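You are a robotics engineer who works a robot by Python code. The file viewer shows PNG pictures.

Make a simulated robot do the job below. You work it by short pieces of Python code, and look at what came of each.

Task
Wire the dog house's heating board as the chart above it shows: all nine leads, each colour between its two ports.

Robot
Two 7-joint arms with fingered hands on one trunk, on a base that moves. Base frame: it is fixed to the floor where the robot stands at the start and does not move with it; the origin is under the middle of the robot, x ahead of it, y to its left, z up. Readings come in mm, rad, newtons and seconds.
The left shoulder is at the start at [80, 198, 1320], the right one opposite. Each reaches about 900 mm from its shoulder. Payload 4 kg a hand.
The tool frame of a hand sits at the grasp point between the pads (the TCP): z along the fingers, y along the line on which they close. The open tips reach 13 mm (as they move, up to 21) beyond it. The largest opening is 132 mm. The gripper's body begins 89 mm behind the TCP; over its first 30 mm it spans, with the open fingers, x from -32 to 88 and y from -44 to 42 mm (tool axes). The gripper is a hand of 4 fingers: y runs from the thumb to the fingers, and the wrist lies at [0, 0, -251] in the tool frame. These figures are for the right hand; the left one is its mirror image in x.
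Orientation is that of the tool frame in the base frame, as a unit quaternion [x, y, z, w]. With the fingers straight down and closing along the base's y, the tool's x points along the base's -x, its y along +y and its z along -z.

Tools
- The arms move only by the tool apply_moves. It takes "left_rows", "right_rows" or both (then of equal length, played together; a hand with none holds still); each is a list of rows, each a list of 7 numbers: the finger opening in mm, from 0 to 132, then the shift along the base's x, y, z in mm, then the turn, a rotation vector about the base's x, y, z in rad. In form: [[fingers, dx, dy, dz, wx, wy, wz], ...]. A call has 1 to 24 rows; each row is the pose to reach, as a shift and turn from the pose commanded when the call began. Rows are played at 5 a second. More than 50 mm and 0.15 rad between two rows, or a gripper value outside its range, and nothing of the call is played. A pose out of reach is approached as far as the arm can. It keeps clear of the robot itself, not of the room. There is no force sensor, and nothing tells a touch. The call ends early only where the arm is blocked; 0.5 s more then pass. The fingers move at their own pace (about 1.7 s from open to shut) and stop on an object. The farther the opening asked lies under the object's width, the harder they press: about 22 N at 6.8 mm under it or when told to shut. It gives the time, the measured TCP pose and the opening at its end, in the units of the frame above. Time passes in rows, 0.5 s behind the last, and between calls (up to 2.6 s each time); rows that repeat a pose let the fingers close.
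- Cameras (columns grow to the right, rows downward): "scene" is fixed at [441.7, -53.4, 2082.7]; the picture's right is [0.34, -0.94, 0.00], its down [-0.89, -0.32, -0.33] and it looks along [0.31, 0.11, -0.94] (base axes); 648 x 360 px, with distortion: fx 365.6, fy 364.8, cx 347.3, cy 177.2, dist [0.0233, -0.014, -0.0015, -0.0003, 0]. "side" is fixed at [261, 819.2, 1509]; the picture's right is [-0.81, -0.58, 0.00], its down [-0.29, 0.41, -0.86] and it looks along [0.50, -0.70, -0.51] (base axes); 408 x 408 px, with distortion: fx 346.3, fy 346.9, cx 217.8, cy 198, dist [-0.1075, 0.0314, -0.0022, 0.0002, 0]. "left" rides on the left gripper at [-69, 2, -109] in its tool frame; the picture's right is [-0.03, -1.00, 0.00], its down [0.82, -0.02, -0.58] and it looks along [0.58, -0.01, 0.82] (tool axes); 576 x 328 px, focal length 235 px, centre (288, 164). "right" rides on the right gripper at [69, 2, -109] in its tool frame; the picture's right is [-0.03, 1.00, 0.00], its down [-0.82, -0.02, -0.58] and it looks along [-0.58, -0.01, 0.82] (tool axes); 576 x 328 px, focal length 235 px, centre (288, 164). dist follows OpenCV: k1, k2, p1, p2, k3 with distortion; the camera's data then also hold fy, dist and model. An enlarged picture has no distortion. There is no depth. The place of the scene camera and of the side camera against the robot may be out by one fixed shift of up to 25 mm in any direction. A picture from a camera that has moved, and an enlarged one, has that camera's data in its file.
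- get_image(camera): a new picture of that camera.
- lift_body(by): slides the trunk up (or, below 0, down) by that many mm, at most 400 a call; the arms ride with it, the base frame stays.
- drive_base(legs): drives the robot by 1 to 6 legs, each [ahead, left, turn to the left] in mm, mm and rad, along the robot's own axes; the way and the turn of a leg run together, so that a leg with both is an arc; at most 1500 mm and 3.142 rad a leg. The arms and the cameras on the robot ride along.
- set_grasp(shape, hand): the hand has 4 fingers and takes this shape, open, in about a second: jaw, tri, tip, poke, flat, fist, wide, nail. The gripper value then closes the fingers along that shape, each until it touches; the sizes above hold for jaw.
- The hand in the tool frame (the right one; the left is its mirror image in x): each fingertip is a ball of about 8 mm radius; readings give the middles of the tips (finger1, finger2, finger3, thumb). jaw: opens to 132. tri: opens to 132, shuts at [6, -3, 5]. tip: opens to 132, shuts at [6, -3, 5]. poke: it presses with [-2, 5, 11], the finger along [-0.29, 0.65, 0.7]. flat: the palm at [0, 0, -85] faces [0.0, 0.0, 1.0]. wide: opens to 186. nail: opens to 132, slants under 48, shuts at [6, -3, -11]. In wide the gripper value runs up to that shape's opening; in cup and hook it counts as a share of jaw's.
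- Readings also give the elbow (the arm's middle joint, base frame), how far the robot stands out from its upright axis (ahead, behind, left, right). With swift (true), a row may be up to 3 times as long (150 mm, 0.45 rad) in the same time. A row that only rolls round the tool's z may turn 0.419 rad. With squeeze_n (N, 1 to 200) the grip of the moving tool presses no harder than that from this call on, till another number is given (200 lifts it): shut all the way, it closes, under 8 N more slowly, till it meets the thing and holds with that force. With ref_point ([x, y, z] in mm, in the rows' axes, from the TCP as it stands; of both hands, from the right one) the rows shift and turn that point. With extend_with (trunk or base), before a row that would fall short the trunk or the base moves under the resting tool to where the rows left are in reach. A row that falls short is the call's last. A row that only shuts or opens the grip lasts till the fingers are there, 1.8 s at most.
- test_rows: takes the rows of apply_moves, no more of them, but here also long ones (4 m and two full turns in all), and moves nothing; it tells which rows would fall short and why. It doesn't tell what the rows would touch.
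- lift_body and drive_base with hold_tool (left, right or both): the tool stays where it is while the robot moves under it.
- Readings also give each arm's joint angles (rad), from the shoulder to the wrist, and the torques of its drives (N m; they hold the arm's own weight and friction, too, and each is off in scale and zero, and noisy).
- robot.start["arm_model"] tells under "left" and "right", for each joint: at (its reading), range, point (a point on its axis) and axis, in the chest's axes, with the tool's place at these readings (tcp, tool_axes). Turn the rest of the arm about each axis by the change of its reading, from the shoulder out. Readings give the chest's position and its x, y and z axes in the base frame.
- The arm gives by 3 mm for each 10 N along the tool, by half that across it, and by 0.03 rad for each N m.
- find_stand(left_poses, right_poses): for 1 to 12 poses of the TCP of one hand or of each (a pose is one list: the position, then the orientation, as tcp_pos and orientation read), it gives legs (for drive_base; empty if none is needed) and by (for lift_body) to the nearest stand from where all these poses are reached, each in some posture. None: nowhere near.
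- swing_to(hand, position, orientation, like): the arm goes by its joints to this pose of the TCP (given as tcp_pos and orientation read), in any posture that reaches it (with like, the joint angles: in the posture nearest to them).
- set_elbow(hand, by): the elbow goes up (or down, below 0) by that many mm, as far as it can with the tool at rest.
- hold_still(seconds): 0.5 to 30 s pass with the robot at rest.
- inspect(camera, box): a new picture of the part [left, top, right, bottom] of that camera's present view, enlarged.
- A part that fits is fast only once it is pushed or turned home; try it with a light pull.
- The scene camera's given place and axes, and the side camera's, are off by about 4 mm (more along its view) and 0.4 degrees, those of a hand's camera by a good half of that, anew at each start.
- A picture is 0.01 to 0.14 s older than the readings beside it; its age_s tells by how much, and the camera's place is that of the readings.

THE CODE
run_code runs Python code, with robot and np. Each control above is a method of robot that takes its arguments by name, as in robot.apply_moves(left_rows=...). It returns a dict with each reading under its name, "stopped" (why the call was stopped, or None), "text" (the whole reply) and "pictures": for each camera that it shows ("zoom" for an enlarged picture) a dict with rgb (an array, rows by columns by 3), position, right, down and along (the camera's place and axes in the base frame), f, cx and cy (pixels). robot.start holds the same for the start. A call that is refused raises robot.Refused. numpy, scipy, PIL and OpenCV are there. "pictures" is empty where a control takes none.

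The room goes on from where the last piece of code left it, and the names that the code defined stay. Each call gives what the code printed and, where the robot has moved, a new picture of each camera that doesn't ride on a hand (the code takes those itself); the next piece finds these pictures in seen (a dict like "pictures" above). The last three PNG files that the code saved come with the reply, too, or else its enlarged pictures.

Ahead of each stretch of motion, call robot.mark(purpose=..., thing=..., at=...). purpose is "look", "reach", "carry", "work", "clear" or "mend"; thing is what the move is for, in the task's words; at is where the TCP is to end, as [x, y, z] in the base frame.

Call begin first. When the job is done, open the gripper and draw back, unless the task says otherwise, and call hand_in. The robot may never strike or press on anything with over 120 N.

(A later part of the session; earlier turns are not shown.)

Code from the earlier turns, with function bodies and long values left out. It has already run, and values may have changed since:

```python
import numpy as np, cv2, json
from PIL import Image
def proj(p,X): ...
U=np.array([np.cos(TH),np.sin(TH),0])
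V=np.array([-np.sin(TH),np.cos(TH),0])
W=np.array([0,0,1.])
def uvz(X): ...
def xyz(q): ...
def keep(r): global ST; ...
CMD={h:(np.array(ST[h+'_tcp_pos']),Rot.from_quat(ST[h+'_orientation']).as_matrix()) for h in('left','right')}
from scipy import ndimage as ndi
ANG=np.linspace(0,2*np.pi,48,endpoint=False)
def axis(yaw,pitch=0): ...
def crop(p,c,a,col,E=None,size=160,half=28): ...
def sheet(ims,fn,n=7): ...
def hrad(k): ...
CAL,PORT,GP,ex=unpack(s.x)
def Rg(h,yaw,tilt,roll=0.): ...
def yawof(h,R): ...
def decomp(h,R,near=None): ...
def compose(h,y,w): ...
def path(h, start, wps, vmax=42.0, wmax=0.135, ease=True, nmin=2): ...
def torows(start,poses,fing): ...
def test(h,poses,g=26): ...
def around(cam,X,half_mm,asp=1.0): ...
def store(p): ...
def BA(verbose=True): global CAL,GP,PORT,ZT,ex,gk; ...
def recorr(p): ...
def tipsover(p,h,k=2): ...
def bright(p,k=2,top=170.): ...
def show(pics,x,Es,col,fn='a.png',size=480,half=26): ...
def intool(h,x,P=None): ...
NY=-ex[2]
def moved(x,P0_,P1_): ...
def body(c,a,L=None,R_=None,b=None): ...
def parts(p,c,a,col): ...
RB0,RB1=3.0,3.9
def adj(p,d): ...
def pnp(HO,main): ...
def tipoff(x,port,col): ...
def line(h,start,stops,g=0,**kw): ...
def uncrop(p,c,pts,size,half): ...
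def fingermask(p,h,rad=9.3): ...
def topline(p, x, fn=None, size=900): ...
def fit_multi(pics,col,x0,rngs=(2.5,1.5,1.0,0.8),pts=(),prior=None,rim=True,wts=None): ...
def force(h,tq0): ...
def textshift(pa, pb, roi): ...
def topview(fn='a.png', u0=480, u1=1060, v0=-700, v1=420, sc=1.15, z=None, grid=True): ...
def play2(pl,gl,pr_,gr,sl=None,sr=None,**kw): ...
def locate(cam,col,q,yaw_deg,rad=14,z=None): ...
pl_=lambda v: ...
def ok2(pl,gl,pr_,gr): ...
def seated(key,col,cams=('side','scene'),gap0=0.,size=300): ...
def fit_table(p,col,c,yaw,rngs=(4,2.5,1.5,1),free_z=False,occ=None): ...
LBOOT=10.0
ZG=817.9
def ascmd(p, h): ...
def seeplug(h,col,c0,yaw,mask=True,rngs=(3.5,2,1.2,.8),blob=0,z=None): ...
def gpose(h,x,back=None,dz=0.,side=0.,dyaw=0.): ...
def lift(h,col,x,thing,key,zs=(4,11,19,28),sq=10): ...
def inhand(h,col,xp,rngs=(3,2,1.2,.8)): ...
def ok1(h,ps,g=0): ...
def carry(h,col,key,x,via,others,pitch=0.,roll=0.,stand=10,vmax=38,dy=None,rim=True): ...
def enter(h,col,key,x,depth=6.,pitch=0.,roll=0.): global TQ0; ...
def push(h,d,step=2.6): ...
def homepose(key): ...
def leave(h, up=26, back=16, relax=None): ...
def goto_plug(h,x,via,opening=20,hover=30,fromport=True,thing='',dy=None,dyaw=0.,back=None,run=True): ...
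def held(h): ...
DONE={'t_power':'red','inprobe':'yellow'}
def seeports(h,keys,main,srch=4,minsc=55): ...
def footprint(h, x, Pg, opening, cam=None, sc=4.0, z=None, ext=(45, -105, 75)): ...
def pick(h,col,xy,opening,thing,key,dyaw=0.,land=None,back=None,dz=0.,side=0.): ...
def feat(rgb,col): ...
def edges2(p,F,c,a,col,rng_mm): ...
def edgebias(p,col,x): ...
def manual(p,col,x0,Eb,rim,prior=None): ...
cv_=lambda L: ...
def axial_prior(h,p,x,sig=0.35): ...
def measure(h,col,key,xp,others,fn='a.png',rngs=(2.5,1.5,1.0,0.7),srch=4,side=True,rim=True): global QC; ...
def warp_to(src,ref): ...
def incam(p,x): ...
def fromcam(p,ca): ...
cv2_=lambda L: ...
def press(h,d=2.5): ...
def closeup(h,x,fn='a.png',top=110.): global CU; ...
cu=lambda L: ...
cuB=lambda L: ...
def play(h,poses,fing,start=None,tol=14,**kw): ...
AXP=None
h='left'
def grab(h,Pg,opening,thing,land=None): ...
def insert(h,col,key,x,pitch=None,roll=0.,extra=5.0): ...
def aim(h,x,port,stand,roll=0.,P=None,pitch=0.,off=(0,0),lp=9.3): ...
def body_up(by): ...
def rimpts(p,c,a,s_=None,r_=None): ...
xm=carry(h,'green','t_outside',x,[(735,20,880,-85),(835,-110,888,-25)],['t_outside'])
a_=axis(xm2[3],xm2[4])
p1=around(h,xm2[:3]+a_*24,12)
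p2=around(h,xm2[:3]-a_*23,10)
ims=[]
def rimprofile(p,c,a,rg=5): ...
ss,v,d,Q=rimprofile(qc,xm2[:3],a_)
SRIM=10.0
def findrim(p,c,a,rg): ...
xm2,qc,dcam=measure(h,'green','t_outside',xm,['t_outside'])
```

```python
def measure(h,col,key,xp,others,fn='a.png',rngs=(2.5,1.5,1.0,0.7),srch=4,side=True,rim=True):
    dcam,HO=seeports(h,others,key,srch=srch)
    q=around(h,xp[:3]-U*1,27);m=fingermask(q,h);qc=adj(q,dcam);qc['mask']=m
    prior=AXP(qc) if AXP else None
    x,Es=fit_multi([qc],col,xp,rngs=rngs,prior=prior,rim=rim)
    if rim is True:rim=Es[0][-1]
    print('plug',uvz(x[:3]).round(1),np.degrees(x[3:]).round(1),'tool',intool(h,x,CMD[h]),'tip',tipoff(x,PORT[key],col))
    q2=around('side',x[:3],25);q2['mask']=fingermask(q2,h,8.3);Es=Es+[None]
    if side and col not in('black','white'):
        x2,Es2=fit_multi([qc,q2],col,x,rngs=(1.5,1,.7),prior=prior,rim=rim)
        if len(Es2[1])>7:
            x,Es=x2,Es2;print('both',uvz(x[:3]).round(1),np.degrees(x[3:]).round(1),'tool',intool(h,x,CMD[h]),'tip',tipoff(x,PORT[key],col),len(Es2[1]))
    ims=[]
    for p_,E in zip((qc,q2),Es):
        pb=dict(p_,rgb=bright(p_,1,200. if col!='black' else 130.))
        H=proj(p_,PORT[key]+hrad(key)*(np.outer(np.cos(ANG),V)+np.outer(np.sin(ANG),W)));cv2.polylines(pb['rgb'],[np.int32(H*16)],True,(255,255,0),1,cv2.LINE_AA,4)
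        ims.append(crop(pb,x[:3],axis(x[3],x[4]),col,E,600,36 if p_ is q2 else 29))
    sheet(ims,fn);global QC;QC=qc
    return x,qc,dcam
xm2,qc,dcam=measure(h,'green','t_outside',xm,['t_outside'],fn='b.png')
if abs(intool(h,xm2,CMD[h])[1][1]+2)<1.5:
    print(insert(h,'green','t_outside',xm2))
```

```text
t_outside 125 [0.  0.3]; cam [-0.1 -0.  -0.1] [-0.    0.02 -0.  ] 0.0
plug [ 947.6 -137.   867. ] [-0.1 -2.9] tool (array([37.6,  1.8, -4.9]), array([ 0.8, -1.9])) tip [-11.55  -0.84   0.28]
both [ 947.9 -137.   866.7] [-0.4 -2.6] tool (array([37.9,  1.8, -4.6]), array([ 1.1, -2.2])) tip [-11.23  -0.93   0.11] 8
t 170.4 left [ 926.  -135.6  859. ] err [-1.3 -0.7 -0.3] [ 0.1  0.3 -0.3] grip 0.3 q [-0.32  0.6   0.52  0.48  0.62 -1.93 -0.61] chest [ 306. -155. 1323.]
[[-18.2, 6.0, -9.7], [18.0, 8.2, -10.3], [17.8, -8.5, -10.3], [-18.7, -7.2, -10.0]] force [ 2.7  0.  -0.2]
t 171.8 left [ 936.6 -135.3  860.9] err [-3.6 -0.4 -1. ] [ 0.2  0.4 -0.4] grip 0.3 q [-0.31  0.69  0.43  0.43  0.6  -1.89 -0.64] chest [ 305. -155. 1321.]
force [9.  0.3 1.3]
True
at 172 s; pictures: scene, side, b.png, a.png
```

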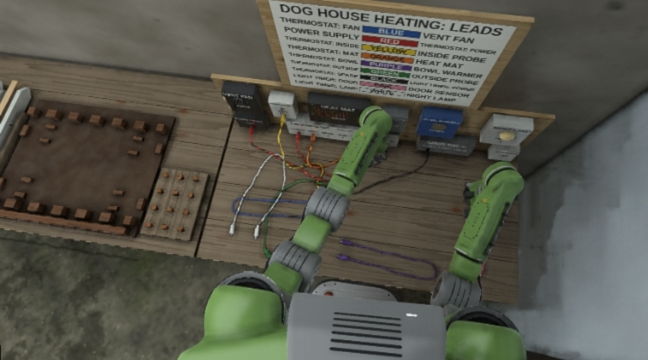

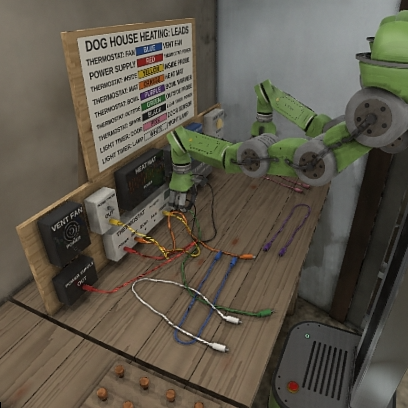

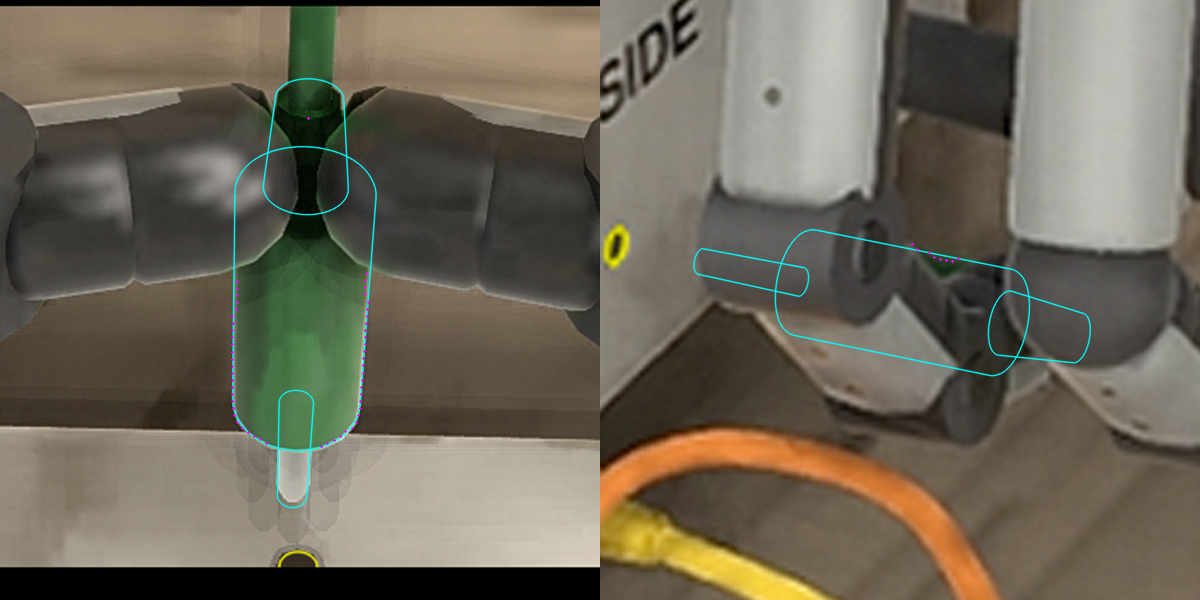

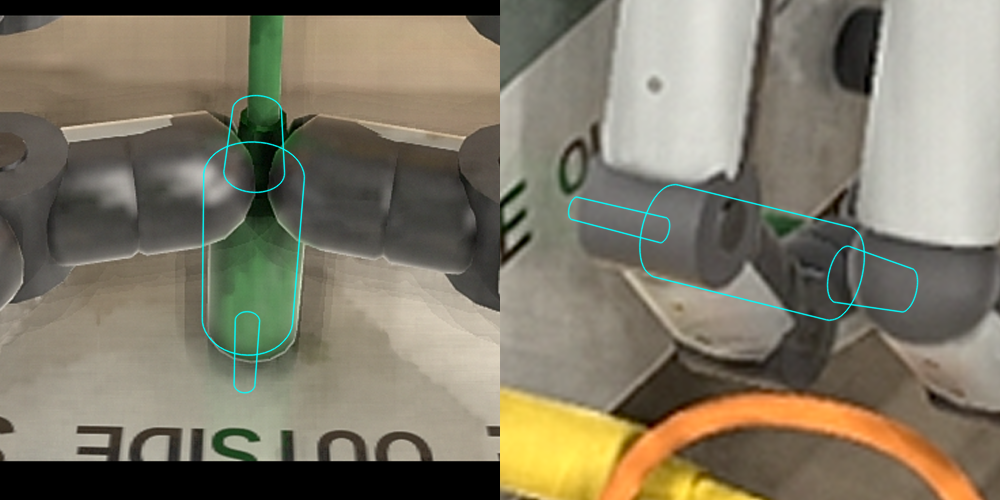

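```python
pa,pb=press(h,2.0)
sheet([bright(pa,1,160.),bright(pb,1,160.)],'b.png')
topview('a.png');
```

```text
t 172.3 left [ 937.  -135.4  861.1] err [-5.2 -0.4 -0.8] [ 0.2  0.4 -0.4] grip 0.3 q [-0.31  0.7   0.42  0.43  0.6  -1.88 -0.65] chest [ 304. -155. 1322.]
[[-18.2, 6.0, -9.7], [18.0, 8.2, -10.3], [18.2, -9.1, -11.5], [-18.7, -7.2, -10.0]] force [12.2  0.5 -0.9]
panel moved mm 0.25 (np.int64(1), np.int64(-1), np.float32(0.98343))
at 172 s; pictures: scene, side, b.png, a.png
```

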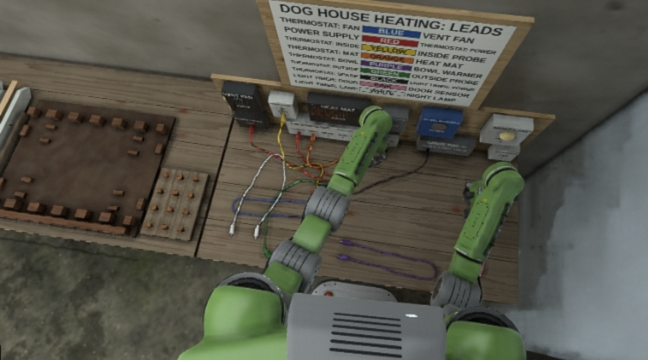

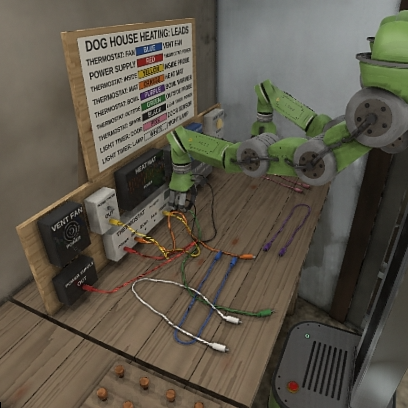

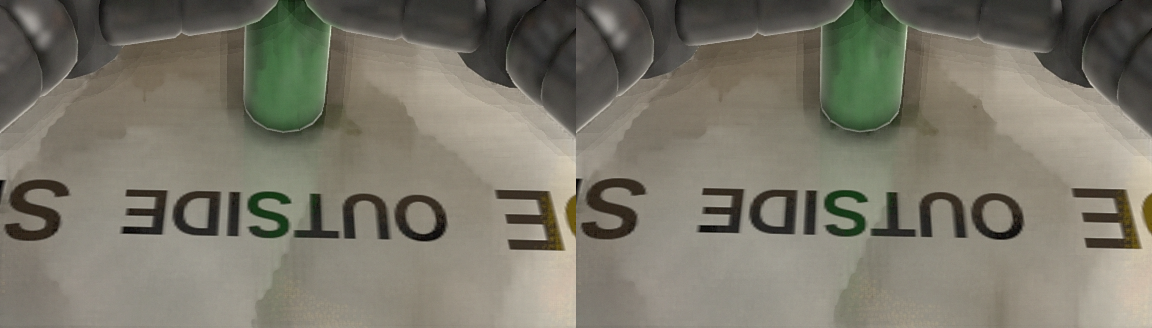

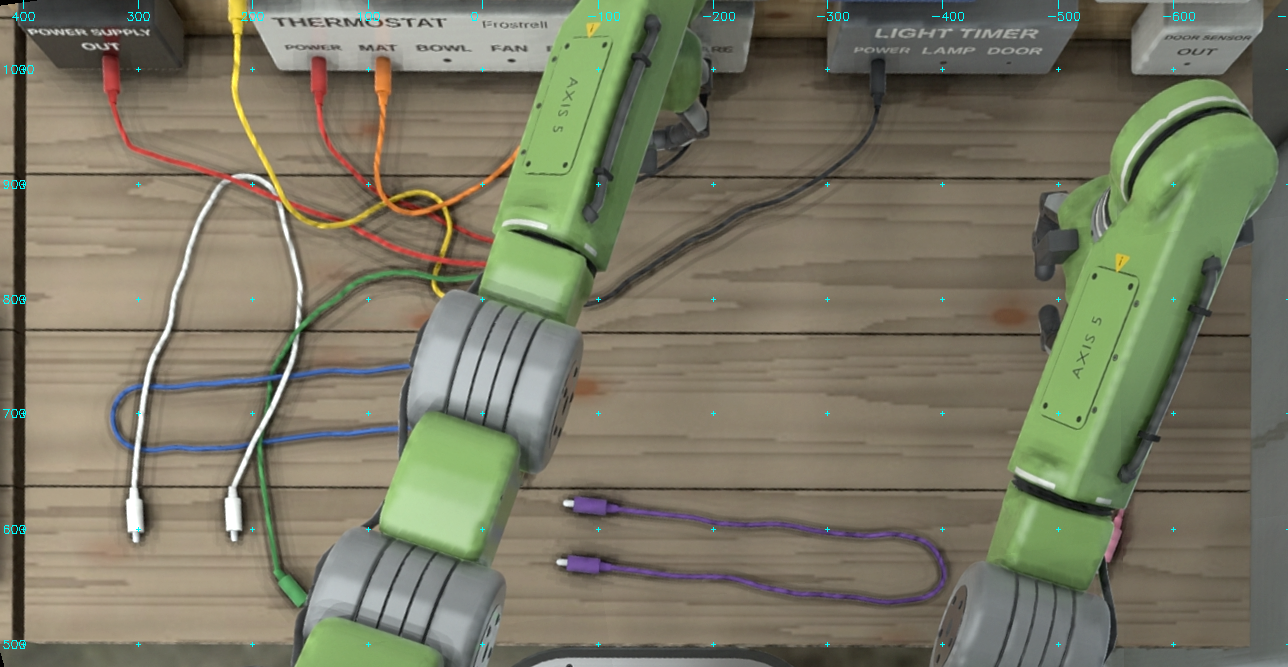

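```python
DONE['t_outside']='green'
xb1,i1=locate('side','blue',(742,20),-92,rad=20)
xb2,i2=locate('side','blue',(690,15),-88,rad=20)
xo1,i3=locate('side','orange',(661,-29),-155,rad=20)
xg2,i4=locate('side','green',(547,165),-130,rad=20)
sheet([i1,i2,i3,i4],'a.png')
p=around('side',xyz([760,60,830]),200);Image.fromarray(cv2.resize(bright(p,1,170.),None,fx=2.6,fy=2.6,interpolation=cv2.INTER_CUBIC)).save('b.png')
```

```text
side blue [742.    5.5 826.4] -90.6 rms 0.08 96
side blue [689.9  14.2 826.4] -88.1 rms 0.08 96
side orange [658.5 -24.  826.4] -156.7 rms 0.13 111
side green [545.5 164.2 826.4] -139.8 rms 0.13 108
at 172 s; pictures: a.png, b.png
```

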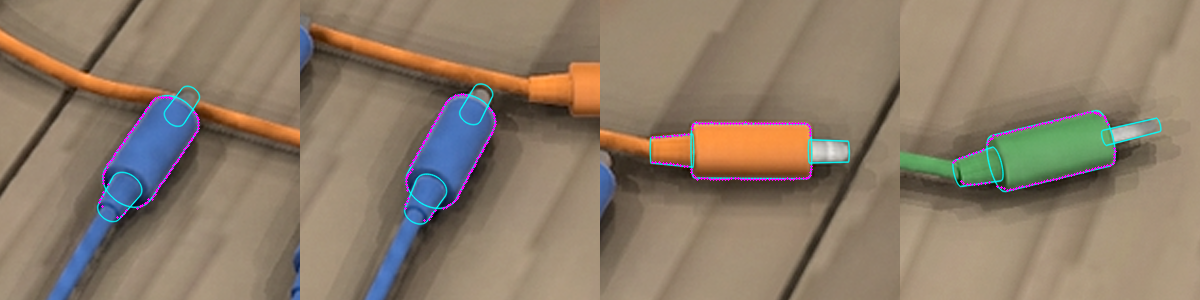

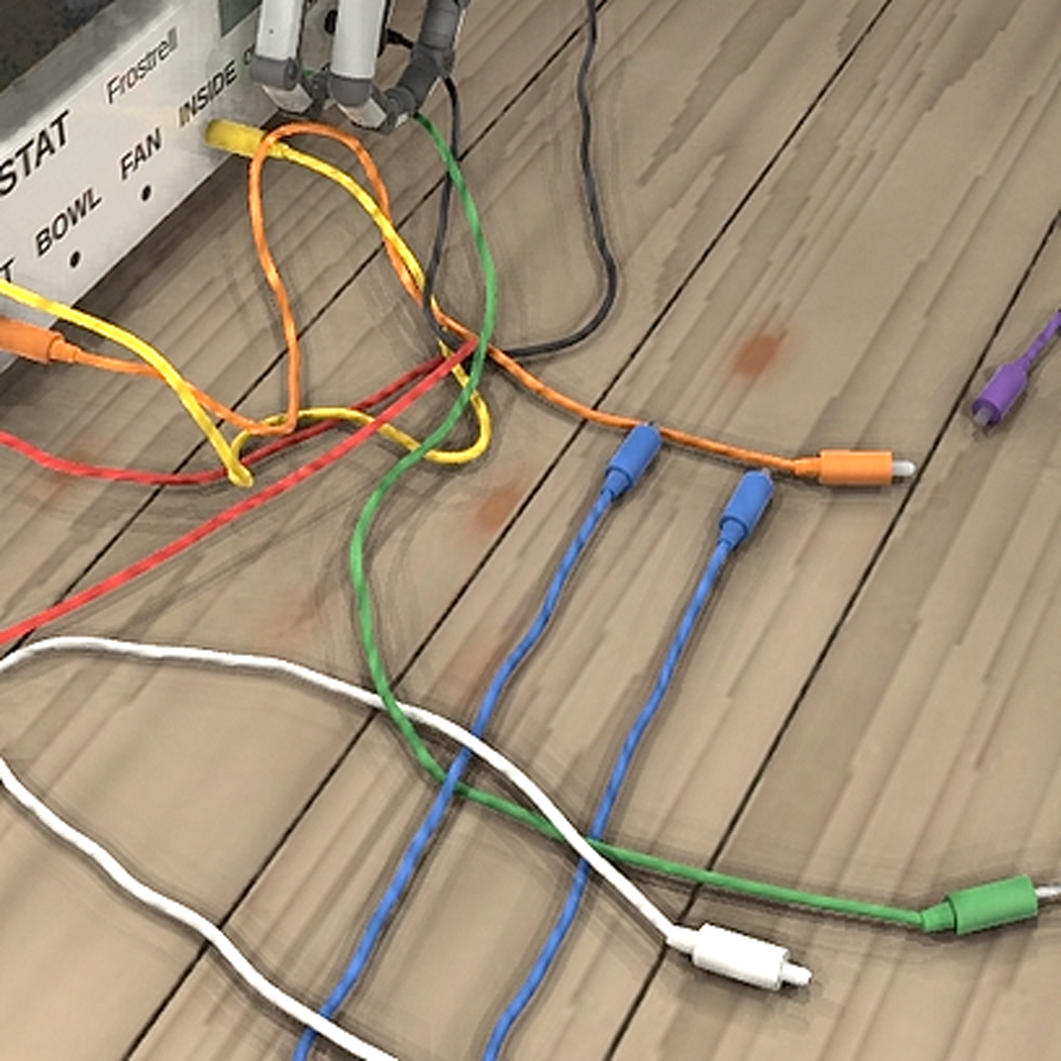

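```python
h='left'
if goto_plug(h,xb1,[(850,-70,905,-35)],opening=18,thing='blue lead, first plug'):
    xy,im=seeplug(h,'blue',xb1[:3],xb1[3])
    fp=footprint(h,xy,gpose(h,xy),18)
    sheet([cv2.resize(im,(600,600)),fp],'a.png')
    sheet(seated('t_outside','green'),'b.png')
```

```text
t 175.9 left [742.5  44.9 847.9] err [0.2 1.4 0. ] [ 0.3 -0.2 -0.5] grip 16.9 q [ 0.   -0.37  0.9   1.37  0.93 -2.44 -2.22] chest [ 306. -154. 1317.]
left blue [742.    5.3 826.6] [-90.9   0. ] res 0.08 102 tool (array([38.2, -0. , 21.3]), array([ 0.3, -0. ]))
t_outside green [('side', np.float64(-0.6), [-0.9, -0.3], 103), ('scene', np.float64(-0.3), [-0.4, -1.4], 108)]
at 176 s; pictures: scene, side, a.png, b.png
```

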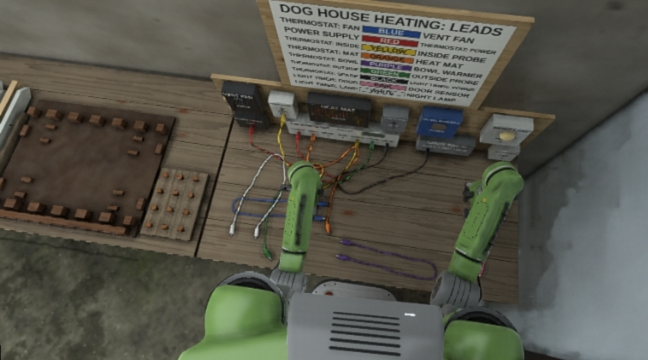

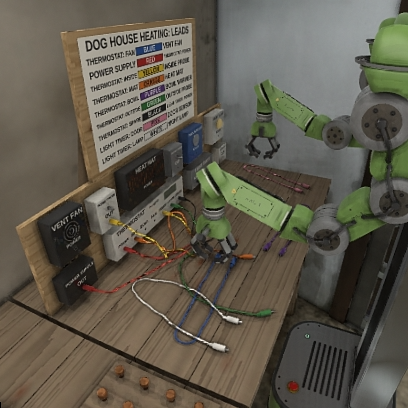

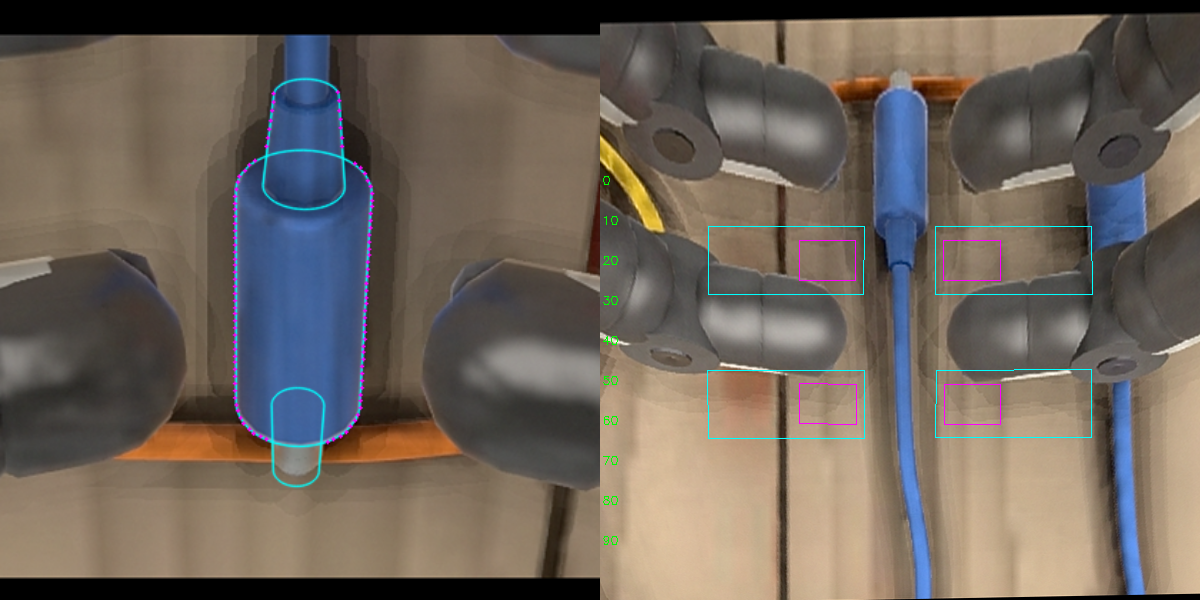

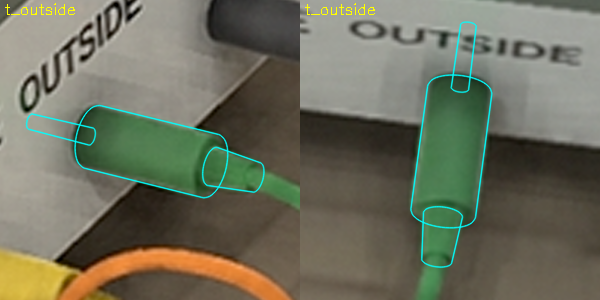

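```python
x=pick(h,'blue',xy,18,'blue lead, first plug','t_fan')
```

```text
t 178.6 left [741.8  42.6 818.2] err [-0.7 -0.7  0.3] [ 0.3  0.1 -0.1] grip 0.4 q [-0.   -0.34  0.8   1.37  0.85 -2.32 -2.3 ] chest [ 306. -154. 1317.]
[[-18.2, 5.5, -10.0], [17.3, 9.7, -11.1], [18.5, -9.9, -12.5], [-18.1, -7.8, -10.3]]
left blue [742.1   4.5 826.6] [-91.4   0. ] res 0.06 57 tool (array([38.8, -0.1, -8.7]), array([ 0.5, -0. ]))
t 179.9 left [742.   43.1 845.8] err [-0.5 -0.3 -0.1] [ 0.2 -0.1 -0.1] grip 0.0 q [ 0.   -0.37  0.91  1.36  0.93 -2.44 -2.22] chest [ 306. -154. 1317.]
[[-17.9, 5.2, -9.1], [18.3, 8.0, -11.2], [17.7, -9.5, -10.6], [-18.1, -7.8, -10.3]]
in hand (array([41.2, -0.2, -4.1]), array([0.4, 0.5])) [-91.3  -0.5] 57
at 180 s; pictures: scene, side, b.png, a.png
```

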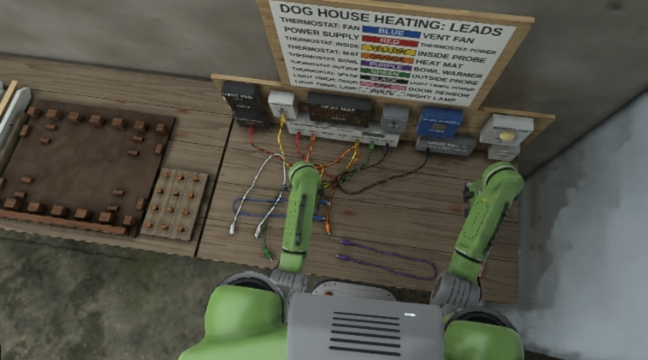

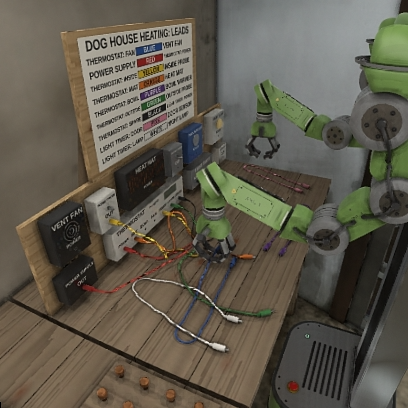

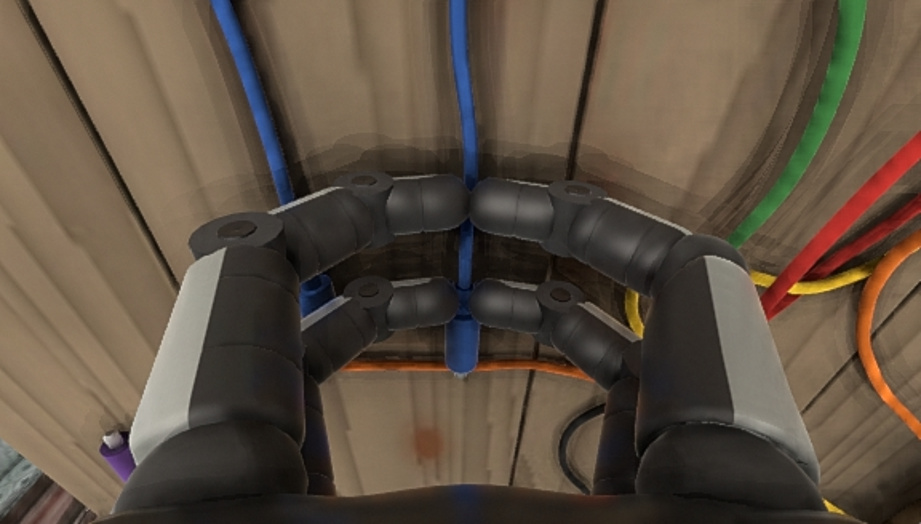

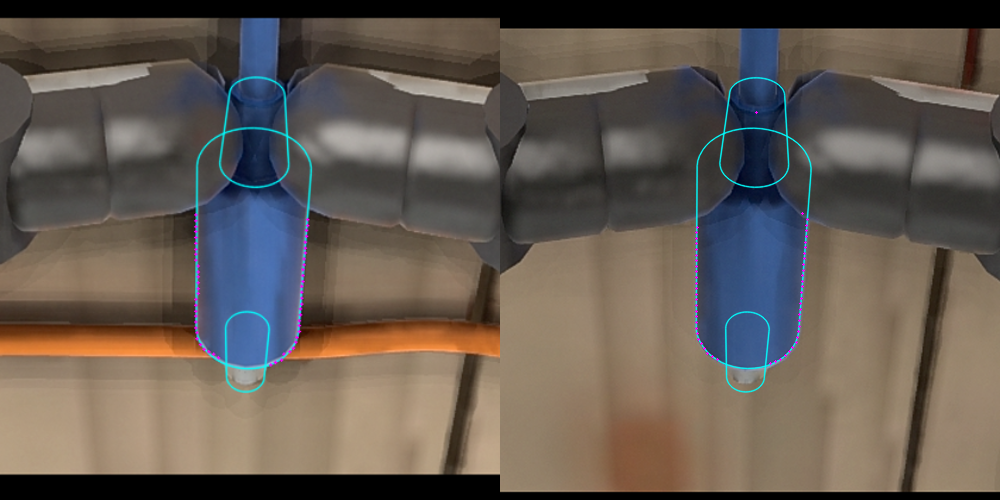

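```python
xm=carry(h,'blue','t_fan',x,[(795,15,892,-48),(878,-25,886,-4)],['t_fan'],pitch=np.radians(0))
```

```text
t 183.7 left [911.1 -28.6 860.4] err [-2.1 -0.3 -0.5] [ 0.1  0.3 -0.4] grip 0.0 q [-0.13  0.33  0.8   0.55  0.69 -2.05 -0.75] chest [ 306. -154. 1317.]
[[-18.2, 5.7, -9.9], [18.3, 8.0, -11.2], [17.7, -9.5, -10.6], [-18.1, -7.8, -10.3]]
  t_bowl 185 [-0.6  0.9];  t_fan 133 [-0.5  0.9]; cam [-0.2  0.4 -0.5] [0.01 0.06 0.04] 0.1
plug [947.3 -29.  868.3] [ 0.1 -5. ] tool (array([34.2,  0.7, -7.1]), array([-0. ,  5.4])) tip [-17.1   -0.75   0.96]
both [948.8 -29.  867. ] [-0.  -4.1] tool (array([35.6,  0.7, -5.8]), array([0.1, 4.6])) tip [-15.59  -0.75  -0.04] 13
at 184 s; pictures: scene, side, a.png
```

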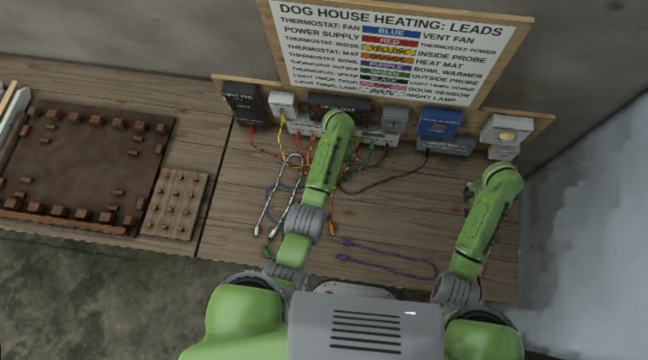

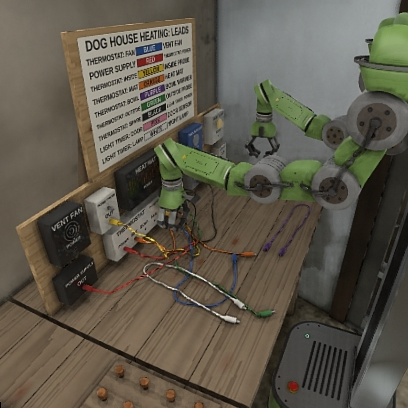

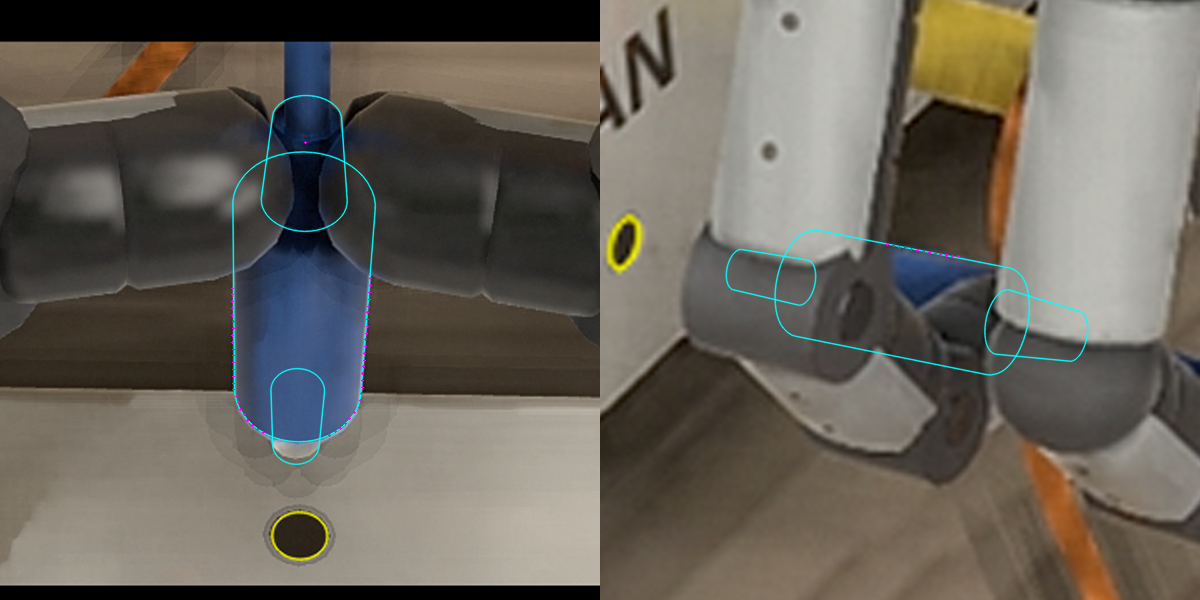

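```python
print(insert(h,'blue','t_fan',xm,pitch=np.radians(-1.0)))
```

```text
t 185.2 left [930.7 -27.4 856.6] err [-1.5 -0.  -1.1] [ 0.3  0.5 -0.1] grip 0.0 q [-0.13  0.38  0.73  0.55  0.63 -1.96 -0.8 ] chest [ 307. -155. 1317.]
[[-18.2, 5.7, -9.9], [18.3, 8.0, -11.2], [17.6, -10.6, -12.7], [-18.1, -7.8, -10.3]] force [ 5.1  0.3 -0.6]
resistance at entry
 cam [0. 0. 0.] [0. 0. 0.] None
plug [966.8 -27.3 865.3] [-0.7  2.5] tool (array([35. , -0.1, -5.4]), array([0.5, 1.1])) tip [2.41 0.61 0.94]
both [966.3 -27.3 865.7] [-0.7  2.1] tool (array([34.5, -0.1, -5.8]), array([0.5, 1.5])) tip [1.89 0.61 1.24] 9
False
at 185 s; pictures: scene, side, a.png
```

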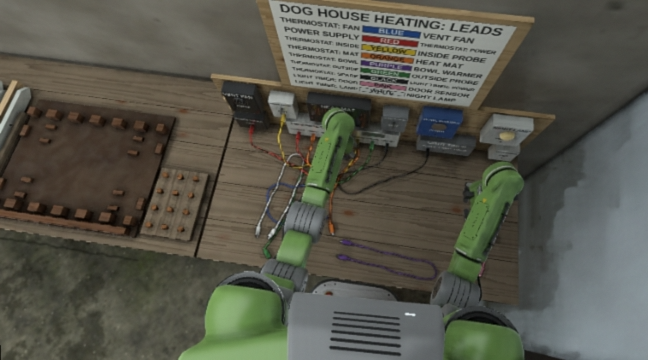

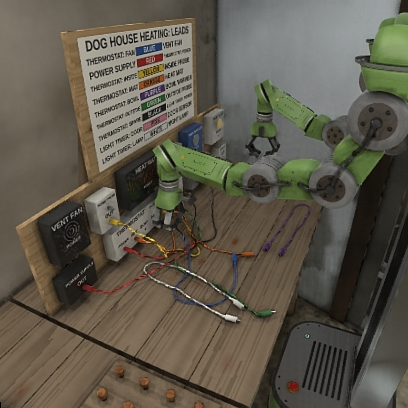

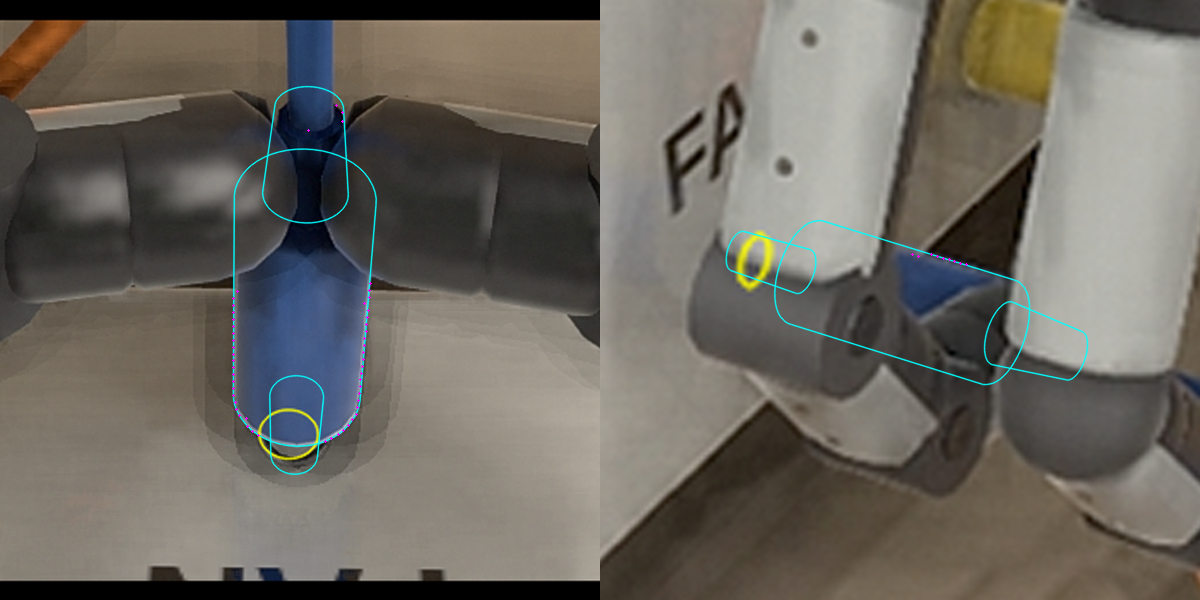

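```python
def pushhome(h,col,key,d,dz=1.0):
    T0,R0=CMD[h];n=int(np.ceil(d/2.6))
    play(h,[(T0+axis(NY)*d*(i+1)/n+W*(dz*min(1,(i+1)/1.5)+1.0*(i+1)/n),R0) for i in range(n)],0);print('force',force(h,TQ0),ST[h+'_fingertips'])
    q=around(h,PORT[key]-U*16,30);q2=around('side',PORT[key]-U*16,25);x0=homepose(key);x0[:3]+=U*0.5
    sheet([crop(dict(p_,rgb=bright(p_,1,160.)),x0[:3],axis(NY),col,None,500,34) for p_ in(q,q2)],'a.png')
pushhome(h,'blue','t_fan',11.5,dz=1.3)
```

```text
t 186.7 left [938.5 -27.4 856.9] err [-5.1 -0.1 -3.1] [ 0.2  0.6 -0.2] grip 0.0 q [-0.13  0.44  0.68  0.52  0.62 -1.93 -0.82] chest [ 304. -154. 1317.]
force [13.9  0.7 -0.2] [[-18.2, 5.7, -9.9], [18.3, 8.0, -11.2], [18.4, -9.5, -12.2], [-18.1, -7.8, -10.3]]
at 187 s; pictures: scene, side, a.png
```

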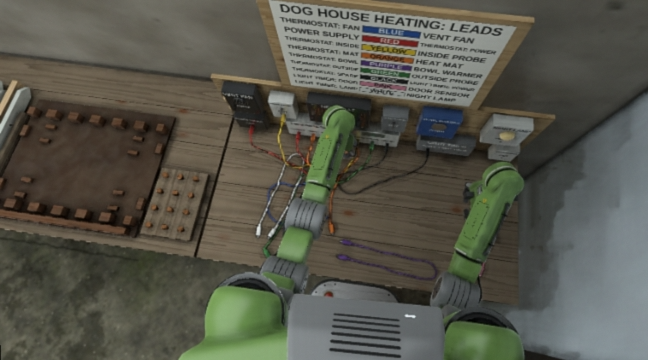

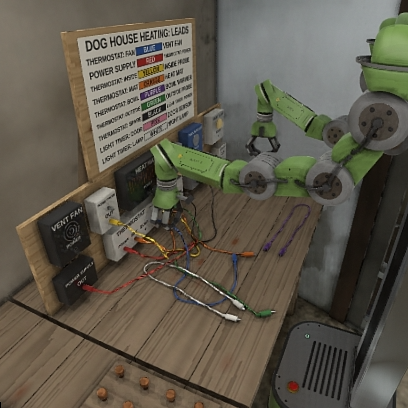

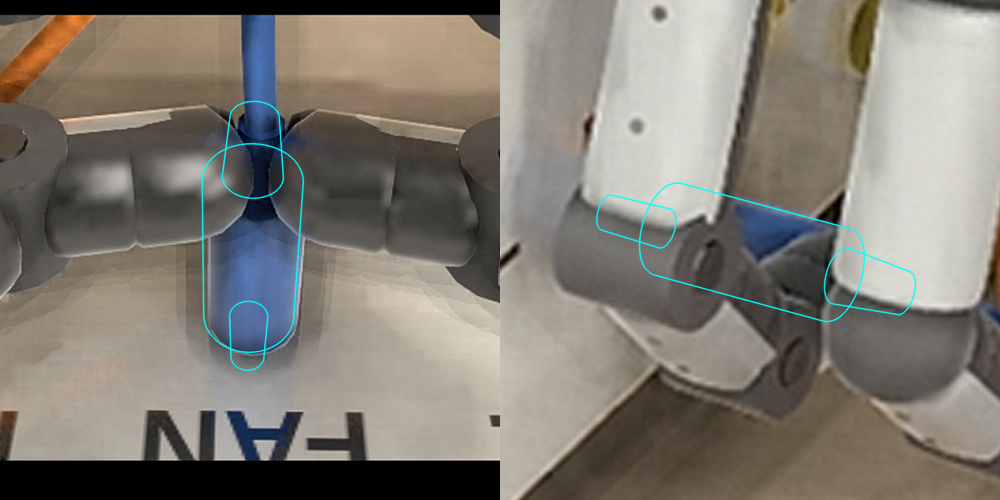

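```python
DONE['t_fan']='blue'
topview('a.png')
p=around('side',xyz([740,110,830]),230);Image.fromarray(cv2.resize(bright(p,1,170.),None,fx=2.6,fy=2.6,interpolation=cv2.INTER_CUBIC)).save('b.png')
```

```text
at 187 s; pictures: a.png, b.png
```

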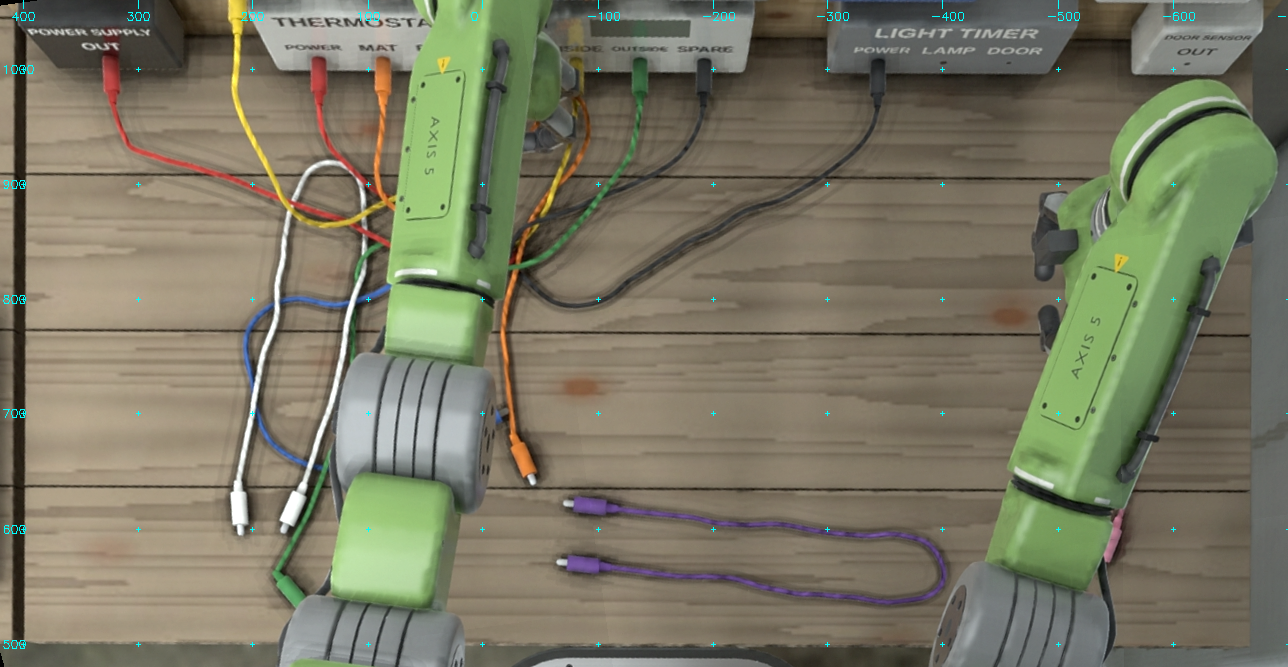

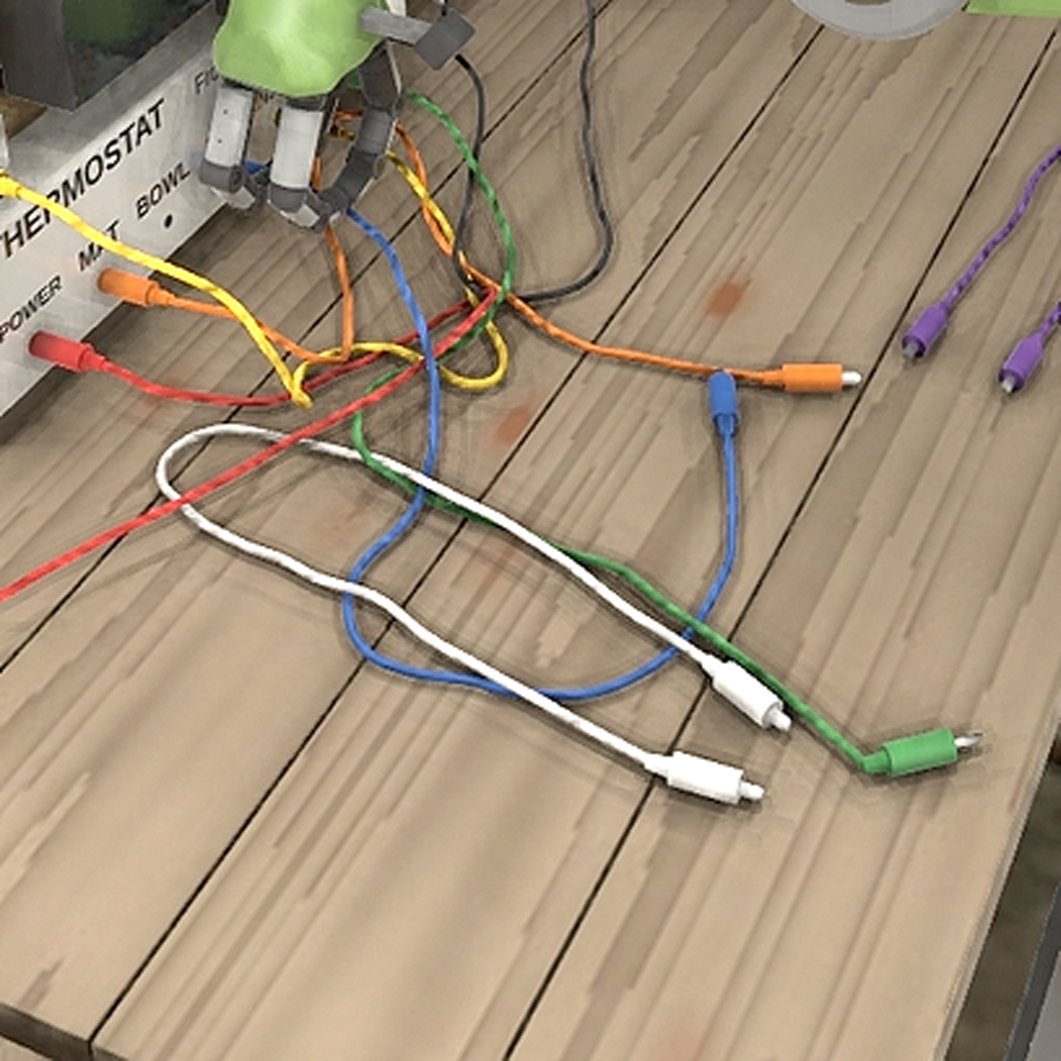

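```python
ims=[]
for c_,r_ in (((820,100,828),62),((660,150,826),62),((850,10,835),62),((545,165,826),55)):
    p=around('side',xyz(c_),r_);ims.append(cv2.resize(bright(p,1,190.),(600,600),interpolation=cv2.INTER_CUBIC))
Image.fromarray(np.vstack([np.hstack(ims[:2]),np.hstack(ims[2:])])).save('a.png')
xg2,i4=locate('side','green',(545,165),-140,rad=20)
xb2,i2=locate('side','blue',(690,0),-70,rad=20)
sheet([i4,i2],'b.png')
```

```text
side green [544.5 165.4 826.4] -139.7 rms 0.08 107
side blue [693.2  -1.9 826.4] -64.2 rms 0.04 91
at 187 s; pictures: a.png, b.png
```

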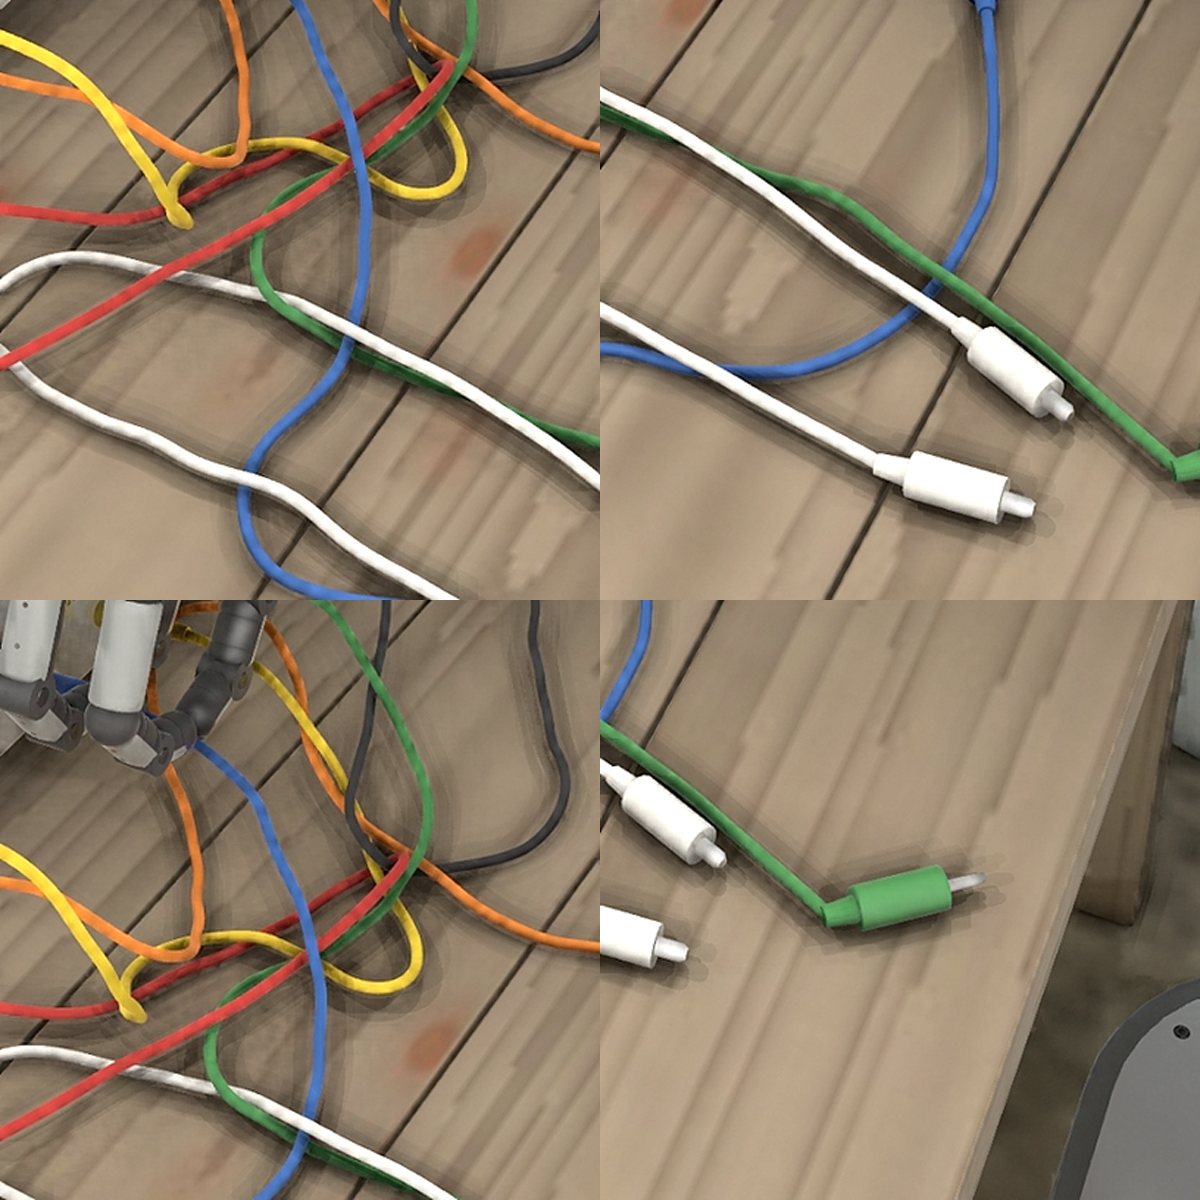

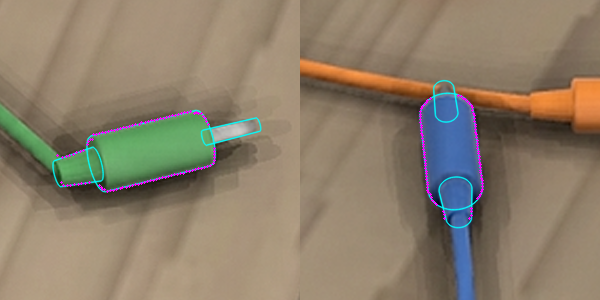

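```python
h='left'
def tryto(h,P,via,dy=None,fromport=True,g=18):
    pre,wps=[],[]
    if fromport:pre,w0=leave(h);wps=[w0]
    wps+=[(xyz(v[:3]),Rg(h,np.radians(v[3]),0)) for v in via]+[(P[0]+W*30,P[1])]
    ps=pre+path(h,pre[-1] if pre else CMD[h],wps)+[P]
    idx=np.unique(np.linspace(0,len(ps)-1,min(24,len(ps))).round().astype(int))
    r=robot.test_rows(**{h+'_rows':torows(CMD[h],[ps[i] for i in idx],g)});return r['text']
for yw in(-100,-110,-120,-140):
    for back in (20,-18):
        P=gpose(h,xg2,back=back,dyaw=np.radians(yw)-xg2[3]) if back>0 else (np.r_[xg2[:2],ZG],Rg(h,np.radians(yw),0))
        print(yw,back,uvz(P[0]).round(),tryto(h,P,[(760,70,900,-50)])[:330].replace('\n',' | '))
for yw in(220,):
    for back in (20,-18):
        P=gpose(h,xg2,back=back) if back>0 else (np.r_[xg2[:2],ZG],Rg(h,np.radians(yw),0))
        print(yw,back,uvz(P[0]).round(),tryto(h,P,[(800,50,900,60),(680,130,890,140)])[:330].replace('\n',' | '))
```

```text
-100 20 [563. 196. 818.] every row is in reach | left fingertips at the last pose, as now bent (base frame): [[504.0, 324.0, 828.0], [503.0, 288.0, 828.0], [520.0, 288.0, 829.0], [518.0, 324.0, 828.0]]
-100 -18 [544. 165. 818.] left hand would fall short: row 18 (row 18: the arm would meet the robot's body; short by 18.0 mm and 0.0 rad; another posture of the arm reaches the last pose; with extend_with the robot looks for a place from which the rows are in reach) | left fingertips at the last pose, as now bent (base frame): [[492.0, 290.0, 828.0], [491.0
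-110 20 [566. 195. 818.] left hand would fall short: row 20 (row 20: joint 7 at its end (1 is at the shoulder); short by 16.0 mm and 0.0 rad; another posture of the arm reaches the last pose; with extend_with the robot looks for a place from which the rows are in reach) | left fingertips at the last pose, as now bent (base frame): [[510.0, 324.0, 828.0], 
-110 -18 [544. 165. 818.] left hand would fall short: row 20 (row 20: joint 7 at its end (1 is at the shoulder); short by 18.0 mm and 0.0 rad; another posture of the arm reaches the last pose; with extend_with the robot looks for a place from which the rows are in reach) | left fingertips at the last pose, as now bent (base frame): [[495.0, 291.0, 828.0], 
-120 20 [569. 194. 818.] left hand would fall short: row 20, 21 (row 20: joint 6, 7 at its end (1 is at the shoulder); short by 6.0 mm and 0.035 rad; another posture of the arm reaches the last pose; with extend_with the robot looks for a place from which the rows are in reach) | left fingertips at the last pose, as now bent (base frame): [[517.0, 324.0, 
-120 -18 [544. 165. 818.] left hand would fall short: row 20, 21 (row 20: joint 6, 7 at its end (1 is at the shoulder); short by 5.0 mm and 0.017 rad; another posture of the arm reaches the last pose; with extend_with the robot looks for a place from which the rows are in reach) | left fingertips at the last pose, as now bent (base frame): [[499.0, 291.0, 
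-140 20 [573. 190. 818.] left hand would fall short: row 21, 22, 23, 24 (row 21: joint 6, 7 at its end (1 is at the shoulder); short by 10.0 mm and 0.07 rad; another posture of the arm reaches the last pose; with extend_with the robot looks for a place from which the rows are in reach) | left fingertips at the last pose, as now bent (base frame): [[529.0,
-140 -18 [544. 165. 818.] left hand would fall short: row 21, 22, 23, 24 (row 21: joint 6, 7 at its end (1 is at the shoulder); short by 9.0 mm and 0.07 rad; another posture of the arm reaches the last pose; with extend_with the robot looks for a place from which the rows are in reach) | left fingertips at the last pose, as now bent (base frame): [[505.0, 
220 20 [573. 190. 818.] every row is in reach | left fingertips at the last pose, as now bent (base frame): [[528.0, 320.0, 828.0], [505.0, 293.0, 828.0], [518.0, 282.0, 829.0], [539.0, 311.0, 828.0]]
220 -18 [544. 165. 818.] left hand would fall short: row 17, 24 (row 17: the arm would meet the robot's body; short by 12.0 mm and 0.122 rad; another posture of the arm reaches the last pose; with extend_with the robot looks for a place from which the rows are in reach) | left fingertips at the last pose, as now bent (base frame): [[505.0, 290.0, 828.0],
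at 187 s; pictures: scene, side
```

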